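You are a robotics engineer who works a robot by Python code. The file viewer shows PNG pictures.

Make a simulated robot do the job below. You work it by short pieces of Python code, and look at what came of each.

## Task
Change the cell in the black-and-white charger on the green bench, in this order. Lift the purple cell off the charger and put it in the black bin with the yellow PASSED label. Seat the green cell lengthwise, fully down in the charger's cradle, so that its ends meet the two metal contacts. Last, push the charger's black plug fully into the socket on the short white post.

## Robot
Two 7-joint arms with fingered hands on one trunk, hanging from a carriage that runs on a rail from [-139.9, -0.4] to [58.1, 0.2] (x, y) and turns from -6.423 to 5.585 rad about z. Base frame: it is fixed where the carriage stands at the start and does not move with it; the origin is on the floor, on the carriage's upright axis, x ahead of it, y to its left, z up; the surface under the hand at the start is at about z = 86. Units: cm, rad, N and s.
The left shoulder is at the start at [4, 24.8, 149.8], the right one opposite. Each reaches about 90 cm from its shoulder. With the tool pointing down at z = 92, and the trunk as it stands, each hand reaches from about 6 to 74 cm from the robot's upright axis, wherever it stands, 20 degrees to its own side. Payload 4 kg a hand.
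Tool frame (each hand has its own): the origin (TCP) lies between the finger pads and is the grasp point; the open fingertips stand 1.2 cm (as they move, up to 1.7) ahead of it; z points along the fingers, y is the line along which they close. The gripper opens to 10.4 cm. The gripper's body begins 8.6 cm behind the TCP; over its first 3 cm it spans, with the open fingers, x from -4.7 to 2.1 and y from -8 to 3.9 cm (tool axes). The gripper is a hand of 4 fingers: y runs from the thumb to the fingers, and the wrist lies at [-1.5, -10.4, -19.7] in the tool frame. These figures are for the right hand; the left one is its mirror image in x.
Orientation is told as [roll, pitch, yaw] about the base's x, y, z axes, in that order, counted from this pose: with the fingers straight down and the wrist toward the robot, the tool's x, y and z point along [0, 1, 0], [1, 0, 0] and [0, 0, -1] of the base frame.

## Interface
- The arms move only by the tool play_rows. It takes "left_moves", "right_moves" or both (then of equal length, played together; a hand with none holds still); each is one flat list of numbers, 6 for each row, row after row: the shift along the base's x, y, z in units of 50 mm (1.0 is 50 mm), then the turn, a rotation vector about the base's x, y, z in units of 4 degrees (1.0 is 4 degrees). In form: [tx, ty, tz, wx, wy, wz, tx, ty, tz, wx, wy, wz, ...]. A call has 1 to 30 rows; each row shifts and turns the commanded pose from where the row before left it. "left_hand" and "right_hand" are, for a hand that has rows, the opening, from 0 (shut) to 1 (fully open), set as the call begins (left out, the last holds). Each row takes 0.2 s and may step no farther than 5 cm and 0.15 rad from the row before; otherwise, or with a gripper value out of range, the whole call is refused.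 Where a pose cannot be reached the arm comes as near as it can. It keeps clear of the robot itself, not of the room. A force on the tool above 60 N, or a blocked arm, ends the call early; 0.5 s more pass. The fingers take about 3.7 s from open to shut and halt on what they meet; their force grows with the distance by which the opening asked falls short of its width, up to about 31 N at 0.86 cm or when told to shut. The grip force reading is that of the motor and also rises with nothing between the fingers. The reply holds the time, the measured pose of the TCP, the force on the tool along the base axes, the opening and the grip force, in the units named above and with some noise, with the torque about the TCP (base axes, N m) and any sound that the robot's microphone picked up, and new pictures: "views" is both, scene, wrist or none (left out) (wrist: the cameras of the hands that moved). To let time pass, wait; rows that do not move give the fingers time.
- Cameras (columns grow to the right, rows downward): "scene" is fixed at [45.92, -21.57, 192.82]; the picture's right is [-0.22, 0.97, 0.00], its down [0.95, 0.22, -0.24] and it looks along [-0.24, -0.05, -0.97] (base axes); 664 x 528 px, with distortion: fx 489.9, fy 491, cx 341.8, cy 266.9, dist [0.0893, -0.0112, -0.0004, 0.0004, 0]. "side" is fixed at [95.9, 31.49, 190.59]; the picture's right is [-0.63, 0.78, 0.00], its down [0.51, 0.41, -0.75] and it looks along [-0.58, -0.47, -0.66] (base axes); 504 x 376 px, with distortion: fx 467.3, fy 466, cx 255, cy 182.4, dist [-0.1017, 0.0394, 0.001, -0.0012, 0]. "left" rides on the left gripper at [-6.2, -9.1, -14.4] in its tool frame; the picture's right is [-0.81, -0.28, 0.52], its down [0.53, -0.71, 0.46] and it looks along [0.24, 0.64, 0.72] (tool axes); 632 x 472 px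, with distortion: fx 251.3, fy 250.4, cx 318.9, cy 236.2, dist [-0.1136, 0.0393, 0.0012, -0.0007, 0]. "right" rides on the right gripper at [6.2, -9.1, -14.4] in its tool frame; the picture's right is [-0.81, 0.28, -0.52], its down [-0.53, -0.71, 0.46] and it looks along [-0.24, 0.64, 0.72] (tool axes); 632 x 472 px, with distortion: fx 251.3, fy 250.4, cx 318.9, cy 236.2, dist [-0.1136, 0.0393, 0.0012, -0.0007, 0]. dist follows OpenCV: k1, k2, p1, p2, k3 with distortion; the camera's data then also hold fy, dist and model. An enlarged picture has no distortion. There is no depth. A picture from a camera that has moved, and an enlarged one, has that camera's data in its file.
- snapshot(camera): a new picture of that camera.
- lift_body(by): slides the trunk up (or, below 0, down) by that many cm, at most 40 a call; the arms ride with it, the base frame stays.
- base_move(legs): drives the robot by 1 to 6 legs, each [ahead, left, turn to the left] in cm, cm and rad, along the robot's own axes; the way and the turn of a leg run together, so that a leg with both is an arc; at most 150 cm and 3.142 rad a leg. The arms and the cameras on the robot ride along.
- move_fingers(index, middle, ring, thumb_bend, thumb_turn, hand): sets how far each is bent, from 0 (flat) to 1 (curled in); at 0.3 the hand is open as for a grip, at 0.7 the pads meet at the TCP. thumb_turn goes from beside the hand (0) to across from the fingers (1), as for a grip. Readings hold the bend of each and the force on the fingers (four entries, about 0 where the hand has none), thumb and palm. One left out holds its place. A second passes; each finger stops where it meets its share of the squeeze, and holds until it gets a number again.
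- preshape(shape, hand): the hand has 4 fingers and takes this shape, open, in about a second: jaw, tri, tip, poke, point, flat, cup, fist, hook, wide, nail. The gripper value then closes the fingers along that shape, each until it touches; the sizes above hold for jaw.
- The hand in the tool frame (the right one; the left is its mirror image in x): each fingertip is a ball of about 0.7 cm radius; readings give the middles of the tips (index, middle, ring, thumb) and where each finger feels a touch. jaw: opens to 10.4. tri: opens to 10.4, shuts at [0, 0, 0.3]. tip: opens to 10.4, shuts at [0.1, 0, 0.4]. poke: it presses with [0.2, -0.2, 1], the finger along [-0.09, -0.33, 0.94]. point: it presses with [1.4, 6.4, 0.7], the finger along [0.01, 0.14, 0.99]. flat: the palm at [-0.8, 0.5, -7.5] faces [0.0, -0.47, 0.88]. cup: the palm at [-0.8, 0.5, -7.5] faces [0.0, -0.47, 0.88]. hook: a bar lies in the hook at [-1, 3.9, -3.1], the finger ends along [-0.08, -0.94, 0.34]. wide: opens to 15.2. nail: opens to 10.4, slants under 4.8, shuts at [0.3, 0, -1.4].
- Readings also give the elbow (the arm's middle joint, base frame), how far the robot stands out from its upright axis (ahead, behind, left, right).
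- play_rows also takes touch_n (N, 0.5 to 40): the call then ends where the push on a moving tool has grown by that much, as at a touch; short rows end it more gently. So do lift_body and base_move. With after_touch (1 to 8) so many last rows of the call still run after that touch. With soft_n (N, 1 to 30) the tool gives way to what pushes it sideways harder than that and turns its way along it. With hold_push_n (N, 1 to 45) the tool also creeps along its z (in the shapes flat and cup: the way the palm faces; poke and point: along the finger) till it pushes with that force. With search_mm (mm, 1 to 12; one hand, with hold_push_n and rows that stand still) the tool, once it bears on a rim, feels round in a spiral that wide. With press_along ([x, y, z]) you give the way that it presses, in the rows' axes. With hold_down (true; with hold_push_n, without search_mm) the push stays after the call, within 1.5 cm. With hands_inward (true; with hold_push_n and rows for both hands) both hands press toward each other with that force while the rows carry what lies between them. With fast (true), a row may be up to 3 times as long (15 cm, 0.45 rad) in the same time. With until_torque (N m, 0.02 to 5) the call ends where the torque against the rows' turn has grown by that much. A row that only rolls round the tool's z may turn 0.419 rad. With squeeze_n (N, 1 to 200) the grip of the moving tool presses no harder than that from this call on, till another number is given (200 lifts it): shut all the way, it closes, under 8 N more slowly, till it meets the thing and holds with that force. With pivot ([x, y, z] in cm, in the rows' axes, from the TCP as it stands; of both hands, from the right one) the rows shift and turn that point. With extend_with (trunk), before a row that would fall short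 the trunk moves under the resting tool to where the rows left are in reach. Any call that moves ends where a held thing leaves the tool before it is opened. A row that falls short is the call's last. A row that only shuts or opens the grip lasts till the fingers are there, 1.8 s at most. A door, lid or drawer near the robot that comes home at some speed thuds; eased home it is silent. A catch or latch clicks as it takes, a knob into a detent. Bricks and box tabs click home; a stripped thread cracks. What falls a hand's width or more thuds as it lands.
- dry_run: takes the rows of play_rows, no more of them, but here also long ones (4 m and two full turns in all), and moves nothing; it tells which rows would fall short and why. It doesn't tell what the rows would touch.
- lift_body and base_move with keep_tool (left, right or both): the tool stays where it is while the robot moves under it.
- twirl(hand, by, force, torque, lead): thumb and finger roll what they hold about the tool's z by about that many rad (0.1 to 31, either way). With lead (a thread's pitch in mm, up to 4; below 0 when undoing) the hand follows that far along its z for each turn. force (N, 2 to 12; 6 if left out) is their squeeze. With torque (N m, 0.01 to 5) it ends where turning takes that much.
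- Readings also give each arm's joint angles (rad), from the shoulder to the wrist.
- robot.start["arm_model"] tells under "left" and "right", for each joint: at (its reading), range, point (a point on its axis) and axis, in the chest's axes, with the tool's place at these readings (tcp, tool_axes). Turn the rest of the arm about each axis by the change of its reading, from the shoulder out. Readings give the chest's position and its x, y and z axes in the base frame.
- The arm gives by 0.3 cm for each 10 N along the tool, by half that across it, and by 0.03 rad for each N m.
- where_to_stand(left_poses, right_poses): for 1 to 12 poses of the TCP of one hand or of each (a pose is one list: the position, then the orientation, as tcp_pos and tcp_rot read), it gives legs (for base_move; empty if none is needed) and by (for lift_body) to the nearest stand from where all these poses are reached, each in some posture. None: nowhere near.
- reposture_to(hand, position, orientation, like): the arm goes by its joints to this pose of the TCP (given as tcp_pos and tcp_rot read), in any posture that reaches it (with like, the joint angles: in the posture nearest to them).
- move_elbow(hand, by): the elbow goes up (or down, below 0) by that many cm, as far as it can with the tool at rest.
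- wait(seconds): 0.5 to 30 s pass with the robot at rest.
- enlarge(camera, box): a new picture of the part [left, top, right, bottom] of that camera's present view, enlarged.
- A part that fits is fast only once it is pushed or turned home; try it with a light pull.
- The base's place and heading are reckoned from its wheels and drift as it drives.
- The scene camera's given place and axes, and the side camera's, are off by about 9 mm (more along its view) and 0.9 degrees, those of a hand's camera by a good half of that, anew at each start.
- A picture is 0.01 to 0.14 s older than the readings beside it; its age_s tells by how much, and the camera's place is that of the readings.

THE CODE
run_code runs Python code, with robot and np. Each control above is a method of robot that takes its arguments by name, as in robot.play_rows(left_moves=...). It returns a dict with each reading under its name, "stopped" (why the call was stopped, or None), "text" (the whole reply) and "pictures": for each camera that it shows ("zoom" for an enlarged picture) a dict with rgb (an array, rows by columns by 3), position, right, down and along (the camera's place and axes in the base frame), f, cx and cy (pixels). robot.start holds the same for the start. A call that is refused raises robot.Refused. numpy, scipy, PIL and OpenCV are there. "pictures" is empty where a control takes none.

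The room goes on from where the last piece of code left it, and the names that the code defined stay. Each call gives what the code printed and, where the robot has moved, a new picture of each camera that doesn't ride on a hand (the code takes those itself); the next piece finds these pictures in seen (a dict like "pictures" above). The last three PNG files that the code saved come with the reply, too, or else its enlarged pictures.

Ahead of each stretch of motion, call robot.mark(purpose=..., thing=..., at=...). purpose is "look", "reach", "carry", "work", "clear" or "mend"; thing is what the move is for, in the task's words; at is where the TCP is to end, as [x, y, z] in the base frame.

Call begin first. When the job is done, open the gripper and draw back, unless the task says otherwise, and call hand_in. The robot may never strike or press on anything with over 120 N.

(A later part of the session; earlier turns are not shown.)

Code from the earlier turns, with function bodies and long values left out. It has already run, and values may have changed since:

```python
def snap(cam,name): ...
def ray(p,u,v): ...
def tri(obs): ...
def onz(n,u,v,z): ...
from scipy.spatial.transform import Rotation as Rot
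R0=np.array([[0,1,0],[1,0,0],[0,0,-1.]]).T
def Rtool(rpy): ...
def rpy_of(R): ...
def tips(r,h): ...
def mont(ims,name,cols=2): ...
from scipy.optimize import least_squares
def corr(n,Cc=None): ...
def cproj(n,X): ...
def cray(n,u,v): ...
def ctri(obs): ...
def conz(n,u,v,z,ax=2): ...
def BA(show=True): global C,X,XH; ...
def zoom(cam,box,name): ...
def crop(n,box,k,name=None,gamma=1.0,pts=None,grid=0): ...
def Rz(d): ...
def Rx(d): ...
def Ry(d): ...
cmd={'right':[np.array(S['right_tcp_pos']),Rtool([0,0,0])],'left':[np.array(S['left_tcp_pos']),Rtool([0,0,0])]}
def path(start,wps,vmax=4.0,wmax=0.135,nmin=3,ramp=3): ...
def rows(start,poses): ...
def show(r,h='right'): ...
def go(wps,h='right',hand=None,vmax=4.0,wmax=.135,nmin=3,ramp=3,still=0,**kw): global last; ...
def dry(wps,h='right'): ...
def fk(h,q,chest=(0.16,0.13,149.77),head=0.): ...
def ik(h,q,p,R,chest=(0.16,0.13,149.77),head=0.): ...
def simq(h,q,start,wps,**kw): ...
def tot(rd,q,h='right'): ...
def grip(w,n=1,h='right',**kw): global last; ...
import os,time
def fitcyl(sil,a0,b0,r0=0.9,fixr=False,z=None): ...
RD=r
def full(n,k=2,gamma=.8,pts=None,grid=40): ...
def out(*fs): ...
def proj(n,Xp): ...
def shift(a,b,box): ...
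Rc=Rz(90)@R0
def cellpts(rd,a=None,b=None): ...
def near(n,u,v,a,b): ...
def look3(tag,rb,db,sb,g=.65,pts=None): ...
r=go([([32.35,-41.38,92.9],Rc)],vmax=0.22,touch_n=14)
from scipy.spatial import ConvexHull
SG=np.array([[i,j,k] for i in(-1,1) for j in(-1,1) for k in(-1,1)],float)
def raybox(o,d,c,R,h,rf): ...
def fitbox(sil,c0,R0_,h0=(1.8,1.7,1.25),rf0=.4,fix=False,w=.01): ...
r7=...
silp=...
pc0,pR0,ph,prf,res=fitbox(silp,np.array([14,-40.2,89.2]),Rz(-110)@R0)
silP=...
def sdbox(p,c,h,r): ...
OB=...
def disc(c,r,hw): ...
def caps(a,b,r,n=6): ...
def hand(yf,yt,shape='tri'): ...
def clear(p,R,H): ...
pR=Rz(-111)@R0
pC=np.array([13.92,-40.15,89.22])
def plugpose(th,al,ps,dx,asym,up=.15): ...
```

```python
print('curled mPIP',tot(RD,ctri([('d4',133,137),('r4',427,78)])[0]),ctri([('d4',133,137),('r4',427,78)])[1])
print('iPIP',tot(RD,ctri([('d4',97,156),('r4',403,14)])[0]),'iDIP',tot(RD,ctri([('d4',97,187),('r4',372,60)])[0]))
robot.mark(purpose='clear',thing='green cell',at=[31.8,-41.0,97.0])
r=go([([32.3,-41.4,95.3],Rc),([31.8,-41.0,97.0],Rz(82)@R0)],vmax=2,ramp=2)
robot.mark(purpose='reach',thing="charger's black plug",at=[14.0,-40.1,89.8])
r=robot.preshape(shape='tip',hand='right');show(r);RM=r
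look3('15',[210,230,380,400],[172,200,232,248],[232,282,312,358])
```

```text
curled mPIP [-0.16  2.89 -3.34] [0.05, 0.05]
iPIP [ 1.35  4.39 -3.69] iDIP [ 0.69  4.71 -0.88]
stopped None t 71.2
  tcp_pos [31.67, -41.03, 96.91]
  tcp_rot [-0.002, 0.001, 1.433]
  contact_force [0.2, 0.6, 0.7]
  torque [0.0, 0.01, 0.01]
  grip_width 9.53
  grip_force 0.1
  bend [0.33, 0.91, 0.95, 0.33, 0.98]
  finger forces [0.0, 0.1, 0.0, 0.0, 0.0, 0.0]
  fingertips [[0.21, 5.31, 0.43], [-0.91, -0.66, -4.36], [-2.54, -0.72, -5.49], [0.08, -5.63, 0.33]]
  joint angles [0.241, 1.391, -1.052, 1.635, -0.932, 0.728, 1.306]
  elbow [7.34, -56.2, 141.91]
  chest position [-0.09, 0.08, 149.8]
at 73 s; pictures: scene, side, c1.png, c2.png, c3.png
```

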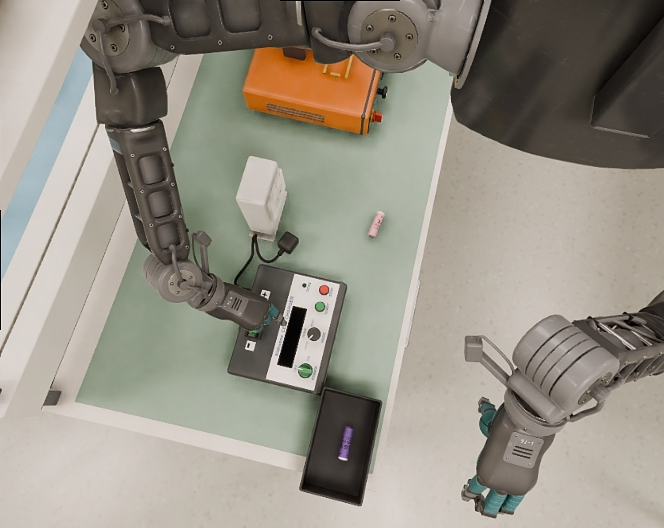

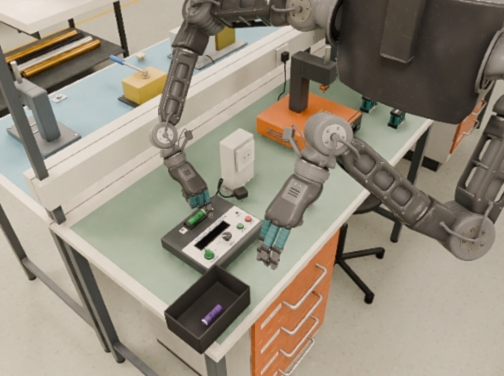

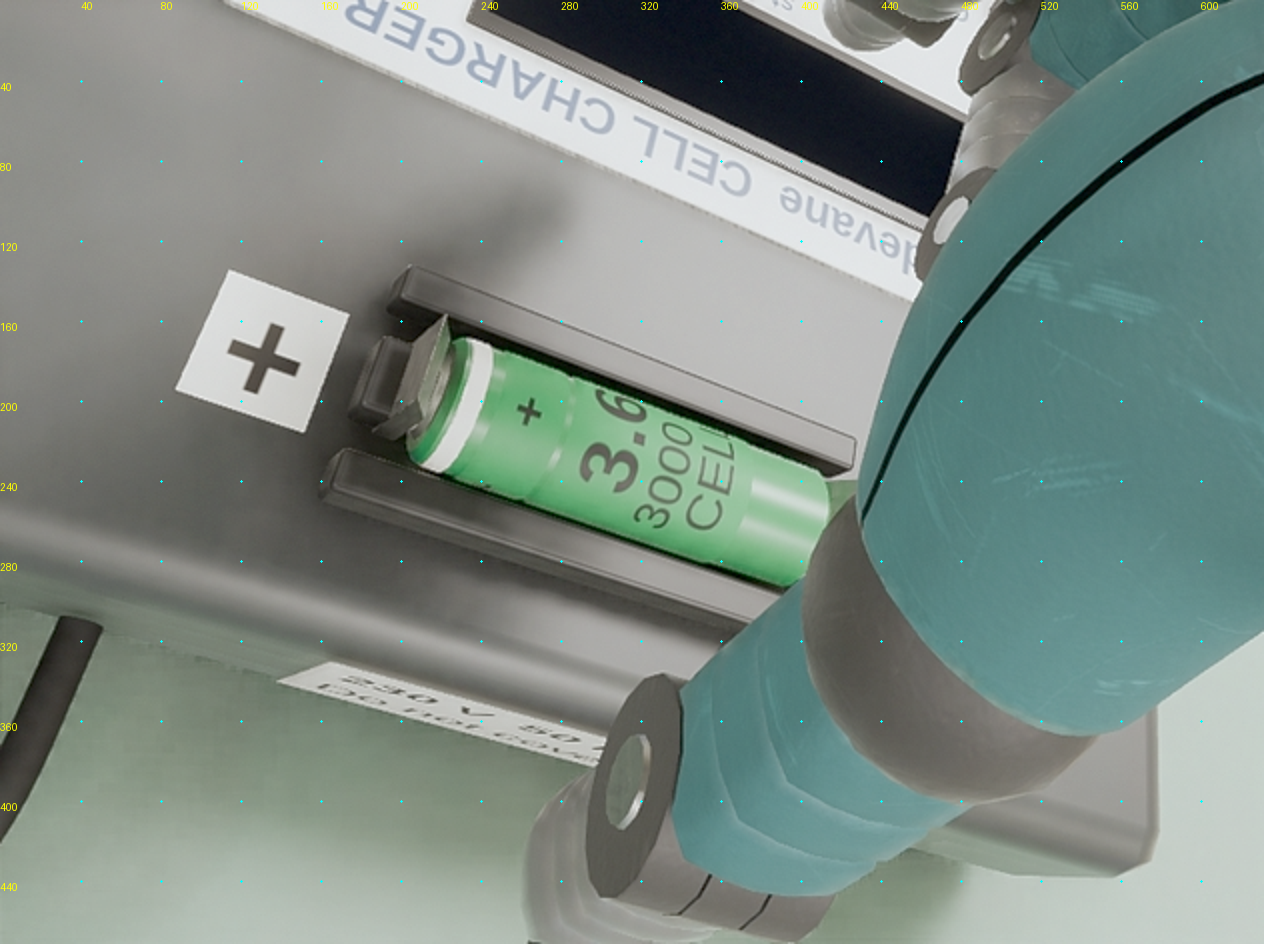

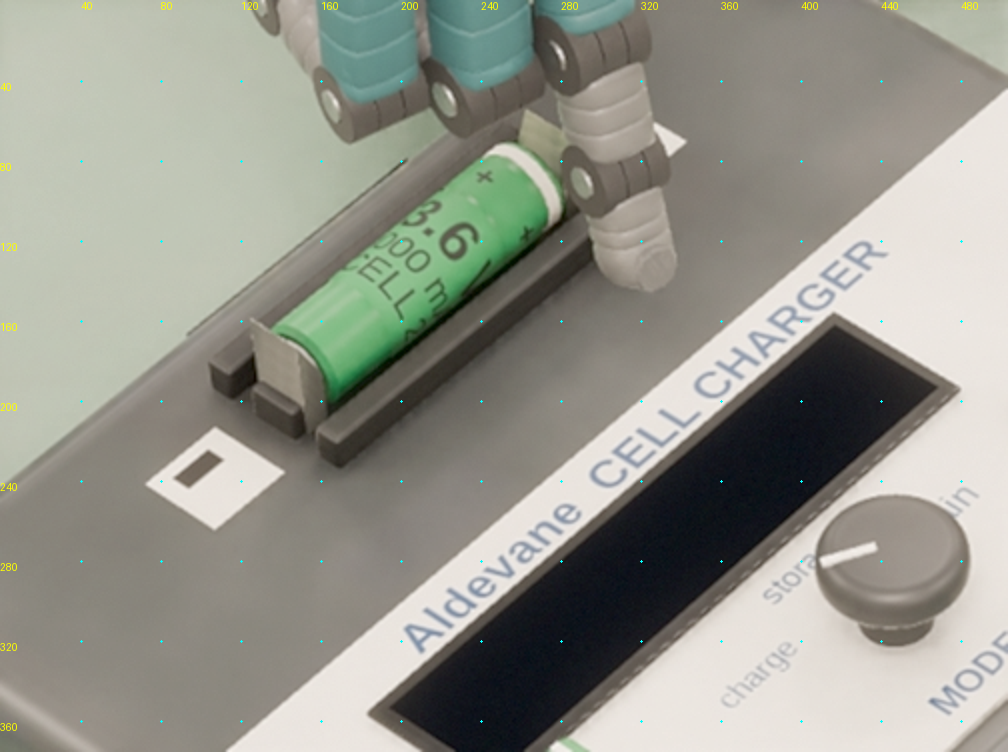

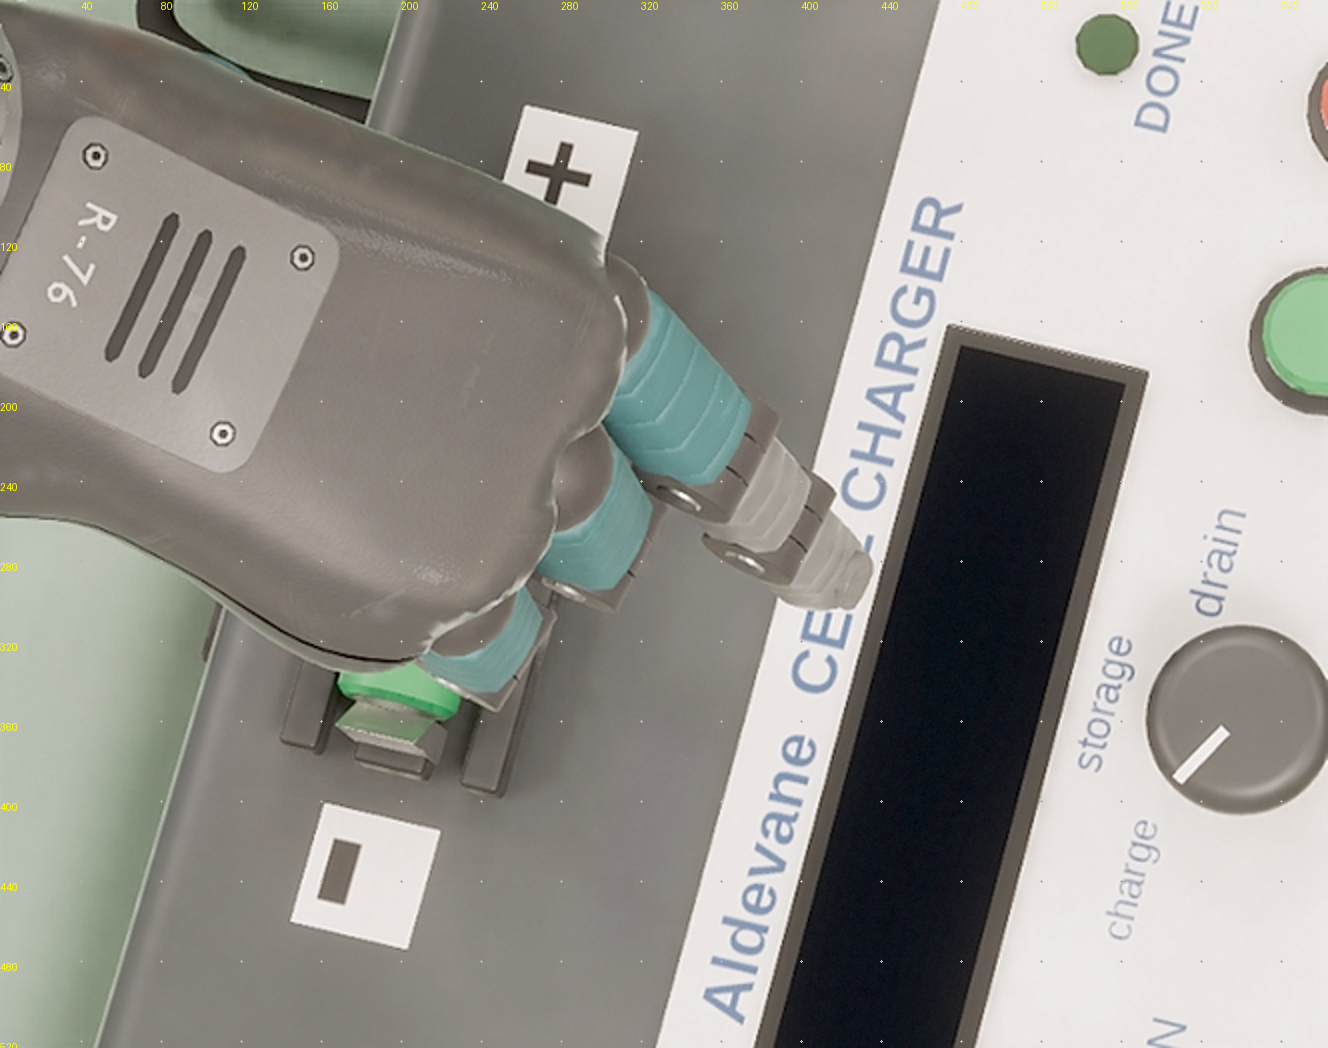

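```python
print(fitcyl([('r15',248,174),('r15',400,232),('r15',224,237),('r15',388,290),('d15',240,77),('d15',141,161),('d15',279,113),('d15',173,196)],[28.95,-41.6,91.9],[35.45,-41.6,91.9],fixr=True))
print('+mark',ctri([('r15',264,205.5),('d15',242,88)]))
snap('scene','s16');snap('side','d16')
zoom('scene',[0,0,220,280],'s16a');zoom('side',[0,0,260,190],'d16a');snap('right','r16')
for f in('s16','d16','s16a','d16a','r16'): os.remove(f+'.png')
full('s16a',2,1).save('c1.png');full('d16a',3,1).save('c2.png');full('d16',2,1).save('c3.png')
```

```text
(array([ 28.95, -41.6 ,  92.01]), array([ 35.45, -41.57,  92.03]), np.float64(0.9009902781134925), array([ 0.01, -0.03,  0.01, -0.03,  0.1 , -0.02,  0.1 , -0.02]))
+mark (array([ 30.23, -41.68,  92.91]), [0.04, 0.04])
at 78 s; pictures: c1.png, c2.png, c3.png
```

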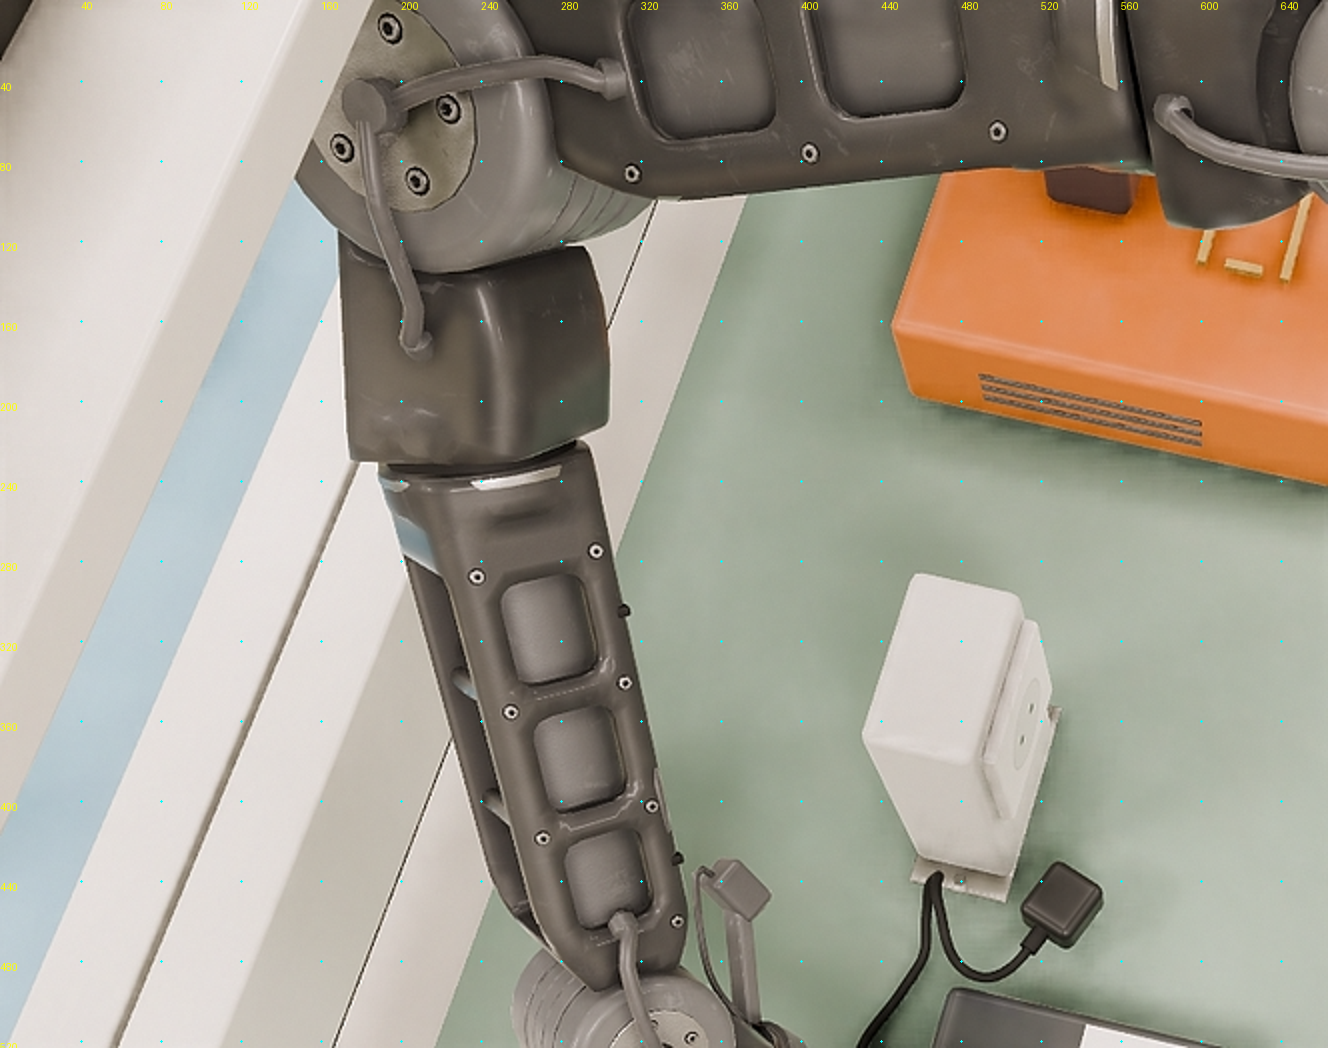

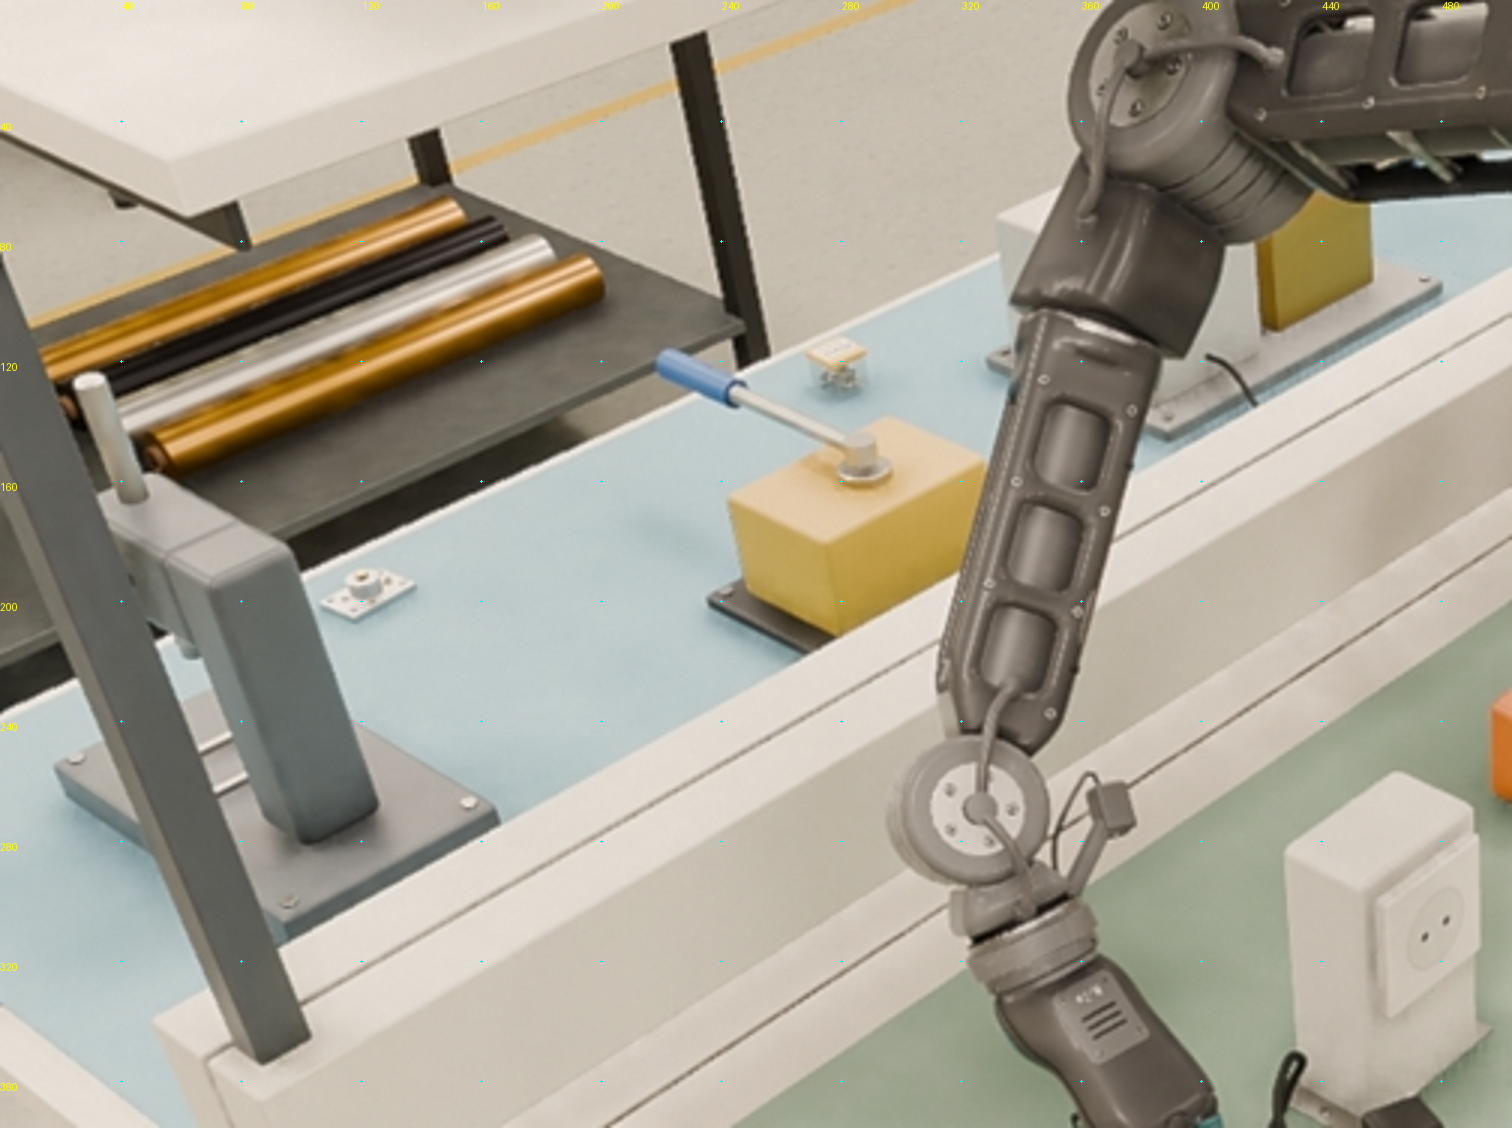

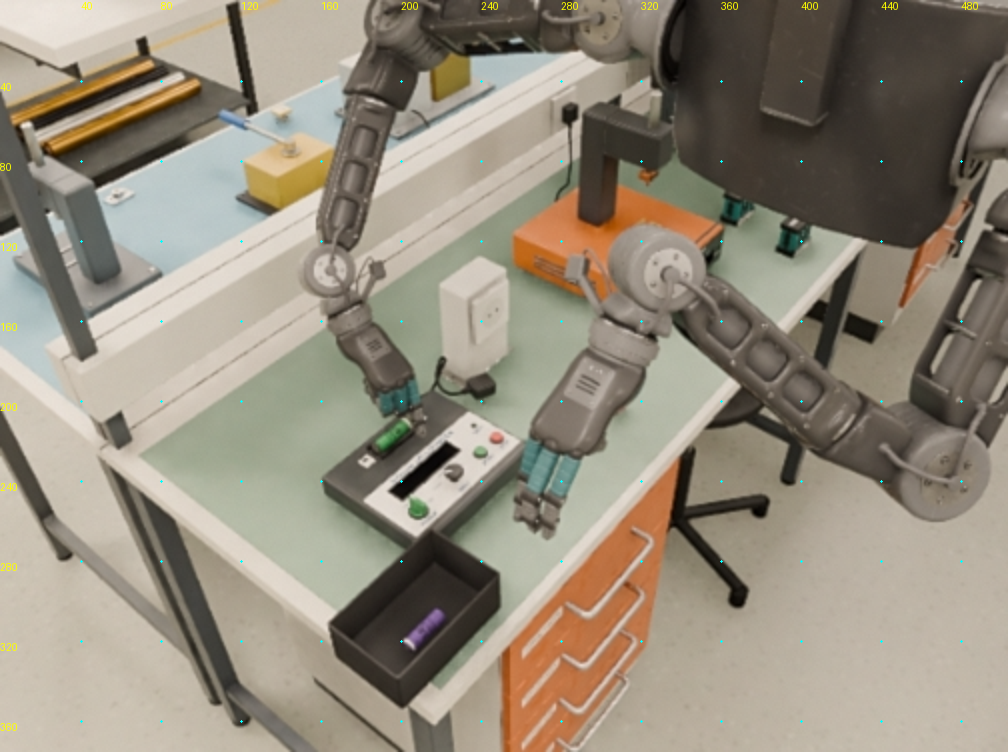

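```python
def plane(n,a,b):
    o,d1=cray(n,*a);_,d2=cray(n,*b);nn=np.cross(d1,d2);nn/=np.linalg.norm(nn);return nn,nn@o
nn,dd=plane('s16a',(187,0),(0,414))
for uv in[(62,71),(235,10)]:
    o,d=cray('d16a',*uv);print('shelf lower edge',o+d*(dd-nn@o)/(nn@d))
print('elbow hub',ctri([('s16a',183,49),('d16a',376,17)]))
q=last['right_joint angles'];_,_,pts_,axs=fk('right',q);print(pts_[3],axs[3])
pg,Rgp=plugpose(10,0,0,0,0,up=.25);print(pg)
hov=pg-2.0*pR[:,1]+[0,0,3.6]
Wp=[([29.5,-39.5,96.3],Rz(45)@R0),([25.5,-37.5,96.0],Rz(-5)@R0),([19.5,-36,95.3],Rz(-62)@R0@Rx(-4)),(hov,Rgp)]
ps=path(cmd['right'],Wp,vmax=2.5,wmax=.135);print(len(ps));dry(ps[:30])
for p,R in ps:
    q,e,pts_=ik('right',q,p,R);print(p,q,'%.3f'%e,pts_[3],clear(p,R,hand(2.9,-2.9,'tip')))
```

```text
shelf lower edge [ 59.04 -50.13 156.02]
shelf lower edge [ 38.52 -50.16 155.88]
elbow hub (array([ 11.27, -56.84, 145.74]), [0.04, 0.04])
[  7.65 -56.14 141.95] [ 0.73 -0.09  0.68]
[ 13.94 -40.09  89.81]
28
every row is in reach
right fingertips at the last pose, as now bent (base frame): [[12.5, -43.6, 94.0], [14.2, -36.8, 97.8], [12.8, -35.8, 98.6], [16.7, -32.8, 92.1]]
[ 31.7  -40.93  96.96] [ 0.23  1.4  -1.05  1.65 -0.92  0.7   1.32] 0.000 [  7.49 -56.22 142.19] {'index': 4.78, 'middle': 8.14, 'ring': 8.46, 'thumb': 4.81, 'cam': 12.04}
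[ 31.46 -40.75  96.85] [ 0.2   1.42 -1.05  1.67 -0.88  0.63  1.35] 0.000 [  7.17 -56.37 142.68] {'index': 4.67, 'middle': 8.03, 'ring': 8.35, 'thumb': 4.7, 'cam': 11.3}
[ 31.05 -40.47  96.69] [ 0.17  1.45 -1.06  1.72 -0.83  0.51  1.39] 0.000 [  6.74 -56.56 143.43] {'index': 4.51, 'middle': 7.87, 'ring': 8.19, 'thumb': 4.54, 'cam': 10.21}
[ 30.58 -40.16  96.54] [ 0.13  1.47 -1.07  1.76 -0.76  0.38  1.43] 0.000 [  6.36 -56.73 144.18] {'index': 4.36, 'middle': 7.72, 'ring': 8.04, 'thumb': 4.39, 'cam': 9.16}
[ 30.08 -39.85  96.41] [ 0.09  1.5  -1.08  1.81 -0.67  0.25  1.45] 0.000 [  6.06 -56.86 144.83] {'index': 4.23, 'middle': 7.59, 'ring': 7.91, 'thumb': 4.26, 'cam': 8.31}
[ 29.56 -39.54  96.31] [ 0.03  1.51 -1.07  1.86 -0.51  0.12  1.38] 0.000 [  5.79 -56.94 145.32] {'index': 4.13, 'middle': 7.49, 'ring': 7.81, 'thumb': 4.16, 'cam': 7.91}
[ 29.02 -39.22  96.24] [-0.48  1.5  -0.58  1.91 -0.33  0.    1.28] 0.000 [  4.66 -56.96 145.15] {'index': 4.06, 'middle': 7.42, 'ring': 7.74, 'thumb': 4.09, 'cam': 8.0}
[ 28.45 -38.9   96.19] [-0.81  1.45 -0.25  1.96 -0.31 -0.1   1.31] 0.000 [  2.93 -56.84 144.51] {'index': 4.01, 'middle': 7.37, 'ring': 7.69, 'thumb': 4.04, 'cam': 8.53}
[ 27.86 -38.57  96.16] [-0.92  1.41 -0.15  2.   -0.33 -0.22  1.38] 0.000 [  1.38 -56.63 143.85] {'index': 3.98, 'middle': 7.34, 'ring': 7.66, 'thumb': 4.01, 'cam': 9.41}
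[ 27.24 -38.25  96.12] [-0.96  1.35 -0.12  2.04 -0.33 -0.33  1.43] 0.000 [ -0.23 -56.28 143.  ] {'index': 3.94, 'middle': 7.3, 'ring': 7.62, 'thumb': 3.97, 'cam': 10.52}
[ 26.6  -37.94  96.08] [-0.98  1.29 -0.11  2.08 -0.32 -0.44  1.46] 0.000 [ -1.96 -55.74 141.95] {'index': 3.9, 'middle': 7.26, 'ring': 7.58, 'thumb': 3.93, 'cam': 11.75}
[ 25.93 -37.66  96.04] [-0.98  1.21 -0.12  2.11 -0.32 -0.55  1.49] 0.000 [ -3.79 -54.98 140.71] {'index': 3.86, 'middle': 7.22, 'ring': 7.54, 'thumb': 3.89, 'cam': 12.96}
[ 25.24 -37.41  95.98] [-0.97  1.13 -0.12  2.14 -0.33 -0.66  1.51] 0.000 [ -5.77 -53.91 139.28] {'index': 3.81, 'middle': 7.17, 'ring': 7.49, 'thumb': 3.82, 'cam': 14.1}
[ 24.49 -37.14  95.91] [-0.96  1.04 -0.13  2.16 -0.36 -0.76  1.54] 0.000 [ -7.91 -52.45 137.66] {'index': 3.77, 'middle': 7.14, 'ring': 7.46, 'thumb': 3.73, 'cam': 15.21}
[ 23.7  -36.87  95.84] [-0.95  0.94 -0.14  2.18 -0.39 -0.86  1.57] 0.000 [ -9.94 -50.67 136.03] {'index': 3.72, 'middle': 7.1, 'ring': 7.42, 'thumb': 3.63, 'cam': 16.28}
[ 22.87 -36.61  95.76] [-0.94  0.84 -0.15  2.19 -0.43 -0.95  1.6 ] 0.000 [-11.81 -48.62 134.44] {'index': 3.67, 'middle': 7.05, 'ring': 7.37, 'thumb': 3.56, 'cam': 16.66}
[ 22.03 -36.37  95.67] [-0.93  0.74 -0.16  2.2  -0.48 -1.04  1.63] 0.000 [-13.47 -46.33 132.94] {'index': 3.61, 'middle': 6.99, 'ring': 7.31, 'thumb': 3.56, 'cam': 16.41}
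[ 21.19 -36.18  95.56] [-0.92  0.65 -0.17  2.2  -0.52 -1.11  1.67] 0.000 [-14.9  -43.86 131.55] {'index': 3.53, 'middle': 6.91, 'ring': 7.23, 'thumb': 3.62, 'cam': 16.18}
[ 20.36 -36.05  95.44] [-0.91  0.55 -0.16  2.2  -0.56 -1.19  1.7 ] 0.000 [-16.07 -41.25 130.3 ] {'index': 3.44, 'middle': 6.82, 'ring': 6.82, 'thumb': 3.71, 'cam': 15.96}
[ 19.56 -36.    95.31] [-0.9   0.46 -0.16  2.19 -0.6  -1.25  1.74] 0.000 [-16.96 -38.56 129.18] {'index': 3.33, 'middle': 6.75, 'ring': 6.01, 'thumb': 3.82, 'cam': 15.73}
[ 18.78 -36.06  95.14] [-0.88  0.36 -0.15  2.17 -0.65 -1.32  1.77] 0.000 [-17.44 -35.78 128.02] {'index': 3.35, 'middle': 6.75, 'ring': 5.5, 'thumb': 3.9, 'cam': 15.36}
[ 18.01 -36.24  94.91] [-0.86  0.27 -0.13  2.15 -0.69 -1.38  1.8 ] 0.000 [-17.59 -33.08 126.99] {'index': 3.59, 'middle': 6.44, 'ring': 4.96, 'thumb': 3.97, 'cam': 14.91}
[ 17.26 -36.53  94.64] [-0.83  0.19 -0.11  2.13 -0.72 -1.44  1.84] 0.000 [-17.44 -30.5  126.06] {'index': 4.05, 'middle': 5.39, 'ring': 4.18, 'thumb': 4.04, 'cam': 14.41}
[ 16.5  -36.92  94.32] [-0.81  0.11 -0.08  2.1  -0.75 -1.49  1.88] 0.000 [-17.   -28.1  125.22] {'index': 4.68, 'middle': 4.32, 'ring': 3.55, 'thumb': 4.12, 'cam': 13.91}
[ 15.76 -37.39  93.98] [-0.77  0.04 -0.04  2.07 -0.77 -1.54  1.92] 0.000 [-16.31 -25.92 124.44] {'index': 3.78, 'middle': 3.32, 'ring': 3.09, 'thumb': 4.23, 'cam': 13.4}
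[ 15.15 -37.84  93.67] [-0.74 -0.02  0.    2.04 -0.78 -1.57  1.95] 0.000 [-15.56 -24.21 123.82] {'index': 2.76, 'middle': 2.64, 'ring': 2.85, 'thumb': 4.35, 'cam': 12.96}
[ 14.78 -38.13  93.48] [-0.72 -0.05  0.03  2.03 -0.79 -1.59  1.96] 0.000 [-15.02 -23.12 123.47] {'index': 2.16, 'middle': 2.32, 'ring': 2.76, 'thumb': 4.42, 'cam': 12.7}
[ 14.66 -38.23  93.41] [-0.72 -0.07  0.04  2.02 -0.8  -1.59  1.97] 0.000 [-14.82 -22.58 123.36] {'index': 1.97, 'middle': 2.23, 'ring': 2.74, 'thumb': 4.4, 'cam': 12.62}
at 80 s; pictures: scene, side
```

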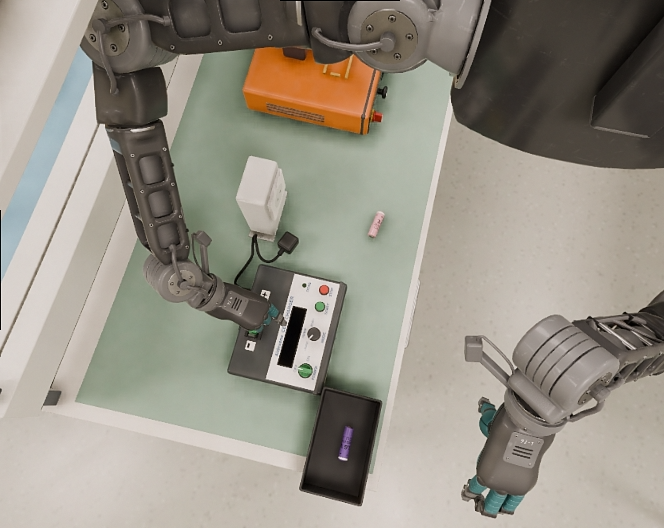

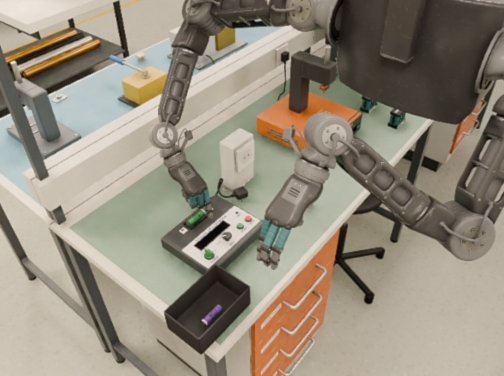

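```python
Wp=[([30.3,-40.0,95.8],Rz(50)@R0),([25.8,-37.8,95.6],Rz(-3)@R0),([19.5,-36,95.1],Rz(-62)@R0@Rx(-4)),(hov,Rgp)]
ps=path(cmd['right'],Wp,vmax=2.5,wmax=.13);print(len(ps));d=dry(ps[:30])
if 'every row' in d['text']:
    r=go(Wp,hand=0.44,vmax=2.5,wmax=.13);show(r);RN=r
    T=tips(r,'right');print(T)
    look3('17',[200,170,420,380],[210,140,290,210],[240,185,330,280],pts=[T[0],T[3],X['hole1'],X['hole2'],X['bolt']]+list((SG*[1.95,1.75,1.25])@pR.T+pC))
```

```text
29
every row is in reach
right fingertips at the last pose, as now bent (base frame): [[12.5, -43.5, 94.0], [14.2, -36.8, 97.9], [12.8, -35.8, 98.6], [16.7, -32.7, 92.2]]
stopped None t 89.0
  tcp_pos [14.48, -38.2, 93.2]
  tcp_rot [0.001, -0.174, -1.938]
  contact_force [0.3, -0.5, 0.2]
  torque [-0.01, -0.01, 0.0]
  grip_width 4.57
  grip_force 0.1
  bend [0.52, 0.93, 0.95, 0.53, 1.0]
  finger forces [0.1, 0.0, 0.0, 0.0, 0.0, 0.1]
  fingertips [[0.02, 3.01, 0.42], [-0.91, -0.3, -4.73], [-2.54, -0.72, -5.49], [0.05, -3.12, 0.32]]
  joint angles [-0.703, 0.204, -0.115, 2.014, -0.599, -1.759, 2.168]
  elbow [-14.27, -30.94, 123.26]
  right joints allow a turn about the tool's z of [1.047, -2.967]
  chest position [-0.08, 0.09, 149.82]
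[[ 13.41 -41.04  93.31]
 [ 14.03 -36.83  97.81]
 [ 12.7  -35.74  98.48]
 [ 15.61 -35.4   92.34]]
at 89 s; pictures: scene, side, c1.png, c2.png, c3.png
```

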